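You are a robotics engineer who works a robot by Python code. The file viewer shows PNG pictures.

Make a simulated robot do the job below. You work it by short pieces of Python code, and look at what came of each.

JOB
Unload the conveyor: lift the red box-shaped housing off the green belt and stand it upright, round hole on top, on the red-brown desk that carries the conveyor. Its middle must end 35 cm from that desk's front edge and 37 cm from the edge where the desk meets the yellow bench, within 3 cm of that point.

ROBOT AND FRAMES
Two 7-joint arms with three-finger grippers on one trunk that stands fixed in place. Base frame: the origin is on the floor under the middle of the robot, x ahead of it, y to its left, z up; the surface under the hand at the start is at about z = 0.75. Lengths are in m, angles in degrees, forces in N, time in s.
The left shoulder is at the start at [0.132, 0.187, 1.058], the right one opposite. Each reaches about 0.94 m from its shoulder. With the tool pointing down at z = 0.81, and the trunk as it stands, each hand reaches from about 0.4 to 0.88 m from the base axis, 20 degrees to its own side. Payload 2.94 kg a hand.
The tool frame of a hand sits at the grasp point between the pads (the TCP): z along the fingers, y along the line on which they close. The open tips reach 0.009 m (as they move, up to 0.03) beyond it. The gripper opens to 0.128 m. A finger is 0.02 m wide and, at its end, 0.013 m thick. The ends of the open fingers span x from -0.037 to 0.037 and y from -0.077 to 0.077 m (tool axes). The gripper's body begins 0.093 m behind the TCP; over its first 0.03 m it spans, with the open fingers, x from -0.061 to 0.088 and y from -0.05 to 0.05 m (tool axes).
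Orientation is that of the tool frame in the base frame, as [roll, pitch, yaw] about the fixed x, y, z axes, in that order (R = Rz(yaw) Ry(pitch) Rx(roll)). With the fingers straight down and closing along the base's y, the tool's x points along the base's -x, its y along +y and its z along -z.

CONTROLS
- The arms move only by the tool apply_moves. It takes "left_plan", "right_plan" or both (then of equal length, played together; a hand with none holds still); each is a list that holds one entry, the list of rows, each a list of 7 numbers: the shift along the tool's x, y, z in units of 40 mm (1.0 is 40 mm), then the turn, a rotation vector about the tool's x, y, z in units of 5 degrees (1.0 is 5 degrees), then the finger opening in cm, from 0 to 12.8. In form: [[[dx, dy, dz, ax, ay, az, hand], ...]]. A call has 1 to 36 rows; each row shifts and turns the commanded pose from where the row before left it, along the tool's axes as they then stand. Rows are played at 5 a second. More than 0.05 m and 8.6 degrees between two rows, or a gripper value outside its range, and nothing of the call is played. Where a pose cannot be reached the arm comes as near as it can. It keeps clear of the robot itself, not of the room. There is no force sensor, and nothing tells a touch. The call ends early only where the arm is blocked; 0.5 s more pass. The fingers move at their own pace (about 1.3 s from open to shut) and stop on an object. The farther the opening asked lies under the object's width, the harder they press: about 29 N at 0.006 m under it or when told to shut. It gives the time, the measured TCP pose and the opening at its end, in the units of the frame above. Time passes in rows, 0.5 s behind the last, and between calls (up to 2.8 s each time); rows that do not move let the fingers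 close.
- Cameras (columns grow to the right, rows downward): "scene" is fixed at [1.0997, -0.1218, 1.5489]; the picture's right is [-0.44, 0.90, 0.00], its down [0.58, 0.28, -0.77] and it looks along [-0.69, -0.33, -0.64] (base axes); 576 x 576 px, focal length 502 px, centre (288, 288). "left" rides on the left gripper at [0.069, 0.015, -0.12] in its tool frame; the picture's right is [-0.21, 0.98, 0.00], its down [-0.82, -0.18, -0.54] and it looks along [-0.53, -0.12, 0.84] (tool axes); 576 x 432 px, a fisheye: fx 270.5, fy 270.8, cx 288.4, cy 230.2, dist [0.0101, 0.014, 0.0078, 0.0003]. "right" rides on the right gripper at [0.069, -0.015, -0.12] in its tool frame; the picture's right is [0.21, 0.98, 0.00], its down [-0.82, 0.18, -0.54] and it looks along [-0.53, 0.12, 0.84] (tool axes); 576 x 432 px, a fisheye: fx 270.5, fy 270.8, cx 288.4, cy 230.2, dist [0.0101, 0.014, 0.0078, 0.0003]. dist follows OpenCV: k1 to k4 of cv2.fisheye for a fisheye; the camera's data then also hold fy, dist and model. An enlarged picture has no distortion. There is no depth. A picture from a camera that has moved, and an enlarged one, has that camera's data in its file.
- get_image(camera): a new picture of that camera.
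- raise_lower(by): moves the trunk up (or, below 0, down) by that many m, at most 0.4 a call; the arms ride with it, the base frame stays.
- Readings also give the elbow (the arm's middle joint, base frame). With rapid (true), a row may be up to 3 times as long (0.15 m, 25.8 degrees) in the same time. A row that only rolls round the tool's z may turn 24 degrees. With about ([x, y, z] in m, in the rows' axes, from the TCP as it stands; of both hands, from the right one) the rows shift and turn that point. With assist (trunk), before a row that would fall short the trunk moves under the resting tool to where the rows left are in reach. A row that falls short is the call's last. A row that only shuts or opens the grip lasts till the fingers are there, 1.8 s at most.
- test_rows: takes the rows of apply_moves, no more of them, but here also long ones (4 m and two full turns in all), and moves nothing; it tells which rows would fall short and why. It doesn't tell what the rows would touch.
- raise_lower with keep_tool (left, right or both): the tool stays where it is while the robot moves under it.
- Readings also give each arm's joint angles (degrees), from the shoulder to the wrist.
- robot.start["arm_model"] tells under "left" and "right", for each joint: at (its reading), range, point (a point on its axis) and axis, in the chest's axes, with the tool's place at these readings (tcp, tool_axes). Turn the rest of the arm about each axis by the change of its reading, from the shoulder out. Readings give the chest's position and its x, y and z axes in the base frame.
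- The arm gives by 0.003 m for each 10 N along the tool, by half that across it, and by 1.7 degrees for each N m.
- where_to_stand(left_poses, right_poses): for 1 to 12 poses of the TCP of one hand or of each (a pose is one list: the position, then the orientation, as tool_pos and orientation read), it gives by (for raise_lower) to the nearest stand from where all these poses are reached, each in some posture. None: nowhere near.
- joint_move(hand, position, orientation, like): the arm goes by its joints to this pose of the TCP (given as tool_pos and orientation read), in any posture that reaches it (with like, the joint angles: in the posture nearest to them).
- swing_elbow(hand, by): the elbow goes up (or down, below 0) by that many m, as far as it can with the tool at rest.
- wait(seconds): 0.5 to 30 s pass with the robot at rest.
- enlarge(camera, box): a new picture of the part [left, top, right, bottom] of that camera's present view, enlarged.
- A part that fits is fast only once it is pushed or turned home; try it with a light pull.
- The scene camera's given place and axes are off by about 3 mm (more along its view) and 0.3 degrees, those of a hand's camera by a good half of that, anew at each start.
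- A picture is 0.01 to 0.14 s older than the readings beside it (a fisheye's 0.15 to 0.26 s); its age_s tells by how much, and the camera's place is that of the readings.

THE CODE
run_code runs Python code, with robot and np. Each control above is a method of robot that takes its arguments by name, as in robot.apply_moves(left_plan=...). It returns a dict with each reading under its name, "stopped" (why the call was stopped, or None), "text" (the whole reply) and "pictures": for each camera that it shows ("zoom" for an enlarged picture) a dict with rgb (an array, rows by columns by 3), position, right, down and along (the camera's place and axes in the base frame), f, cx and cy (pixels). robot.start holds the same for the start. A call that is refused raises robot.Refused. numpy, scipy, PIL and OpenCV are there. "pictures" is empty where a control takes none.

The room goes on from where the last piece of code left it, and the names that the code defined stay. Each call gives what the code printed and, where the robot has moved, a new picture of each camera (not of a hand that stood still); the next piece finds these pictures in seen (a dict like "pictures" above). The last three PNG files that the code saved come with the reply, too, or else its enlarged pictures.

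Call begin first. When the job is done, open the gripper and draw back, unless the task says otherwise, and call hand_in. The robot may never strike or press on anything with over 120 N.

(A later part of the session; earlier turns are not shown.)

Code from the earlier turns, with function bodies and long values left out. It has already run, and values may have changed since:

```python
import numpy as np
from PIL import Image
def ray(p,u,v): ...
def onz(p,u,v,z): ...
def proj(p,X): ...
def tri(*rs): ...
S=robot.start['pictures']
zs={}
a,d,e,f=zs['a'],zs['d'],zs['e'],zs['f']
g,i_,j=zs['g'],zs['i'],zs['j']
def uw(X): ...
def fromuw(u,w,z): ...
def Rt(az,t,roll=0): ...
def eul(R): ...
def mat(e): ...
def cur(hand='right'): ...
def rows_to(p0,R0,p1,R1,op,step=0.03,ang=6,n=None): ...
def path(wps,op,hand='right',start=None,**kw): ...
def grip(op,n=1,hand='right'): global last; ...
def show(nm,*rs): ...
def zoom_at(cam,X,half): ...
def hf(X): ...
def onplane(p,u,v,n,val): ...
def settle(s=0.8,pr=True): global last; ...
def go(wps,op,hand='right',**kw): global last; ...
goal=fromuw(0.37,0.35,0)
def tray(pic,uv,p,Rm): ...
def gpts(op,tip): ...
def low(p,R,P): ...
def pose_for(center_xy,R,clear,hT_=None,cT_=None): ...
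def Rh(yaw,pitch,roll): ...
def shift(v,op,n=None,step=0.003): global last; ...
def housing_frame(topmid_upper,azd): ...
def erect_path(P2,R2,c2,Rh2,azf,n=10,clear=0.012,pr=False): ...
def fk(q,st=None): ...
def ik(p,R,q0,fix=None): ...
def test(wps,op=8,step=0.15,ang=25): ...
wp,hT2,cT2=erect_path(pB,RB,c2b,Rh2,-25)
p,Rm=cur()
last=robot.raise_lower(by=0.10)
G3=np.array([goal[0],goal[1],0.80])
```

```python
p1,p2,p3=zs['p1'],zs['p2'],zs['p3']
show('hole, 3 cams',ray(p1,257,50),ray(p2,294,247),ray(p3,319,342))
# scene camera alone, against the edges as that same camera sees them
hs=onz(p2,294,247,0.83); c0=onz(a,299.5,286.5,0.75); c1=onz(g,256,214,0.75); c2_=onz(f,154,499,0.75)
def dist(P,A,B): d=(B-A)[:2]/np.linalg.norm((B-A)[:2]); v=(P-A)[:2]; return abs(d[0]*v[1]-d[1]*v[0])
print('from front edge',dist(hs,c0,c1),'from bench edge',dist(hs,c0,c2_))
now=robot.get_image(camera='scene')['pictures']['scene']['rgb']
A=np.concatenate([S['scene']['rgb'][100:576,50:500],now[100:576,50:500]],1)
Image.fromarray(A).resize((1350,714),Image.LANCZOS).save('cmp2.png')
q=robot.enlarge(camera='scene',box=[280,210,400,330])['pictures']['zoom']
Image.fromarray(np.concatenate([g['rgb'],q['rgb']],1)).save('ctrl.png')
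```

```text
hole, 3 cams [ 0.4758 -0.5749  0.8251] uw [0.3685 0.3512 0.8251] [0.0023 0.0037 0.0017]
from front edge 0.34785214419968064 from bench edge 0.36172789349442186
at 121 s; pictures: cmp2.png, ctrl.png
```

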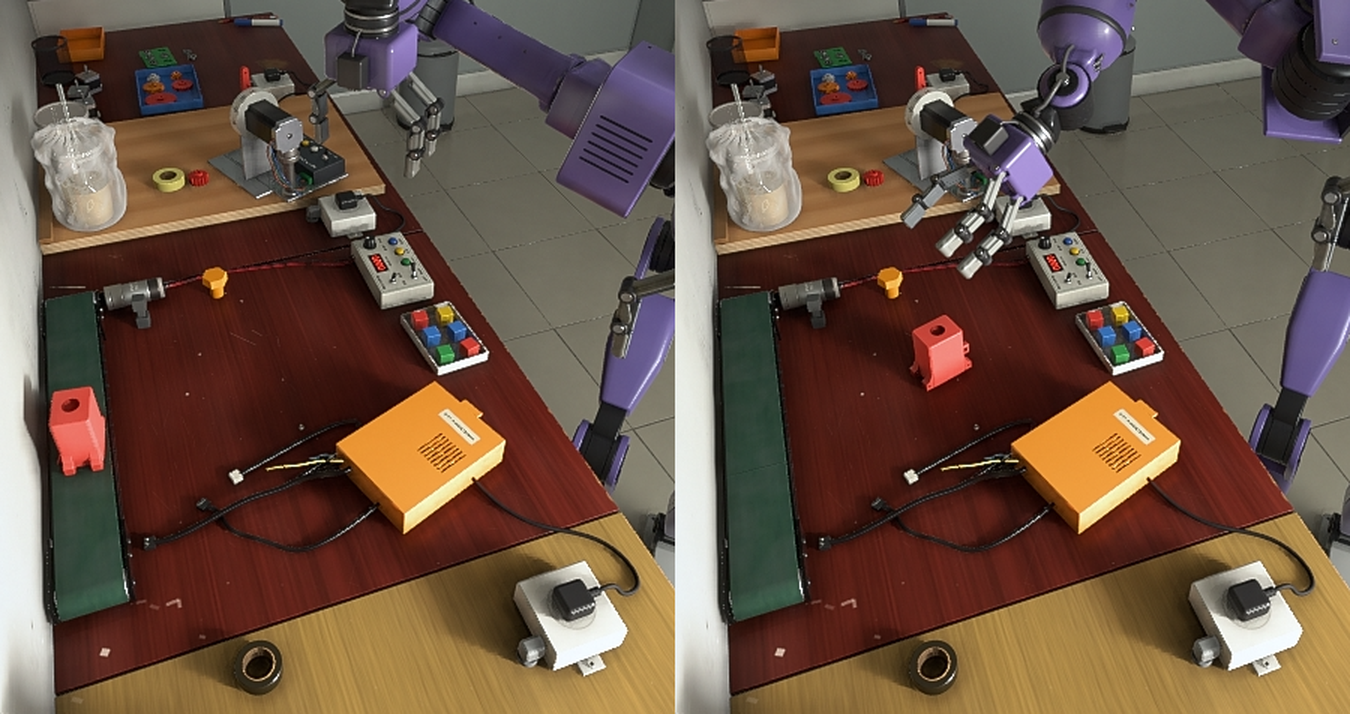

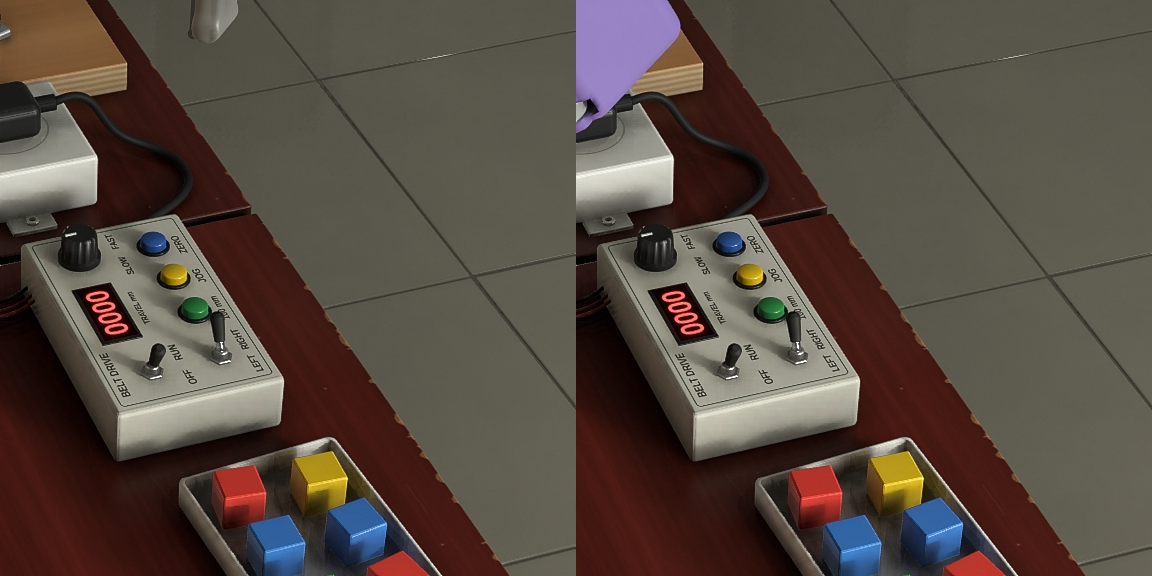

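Request:
hand_in()

```text
Handed in.
```

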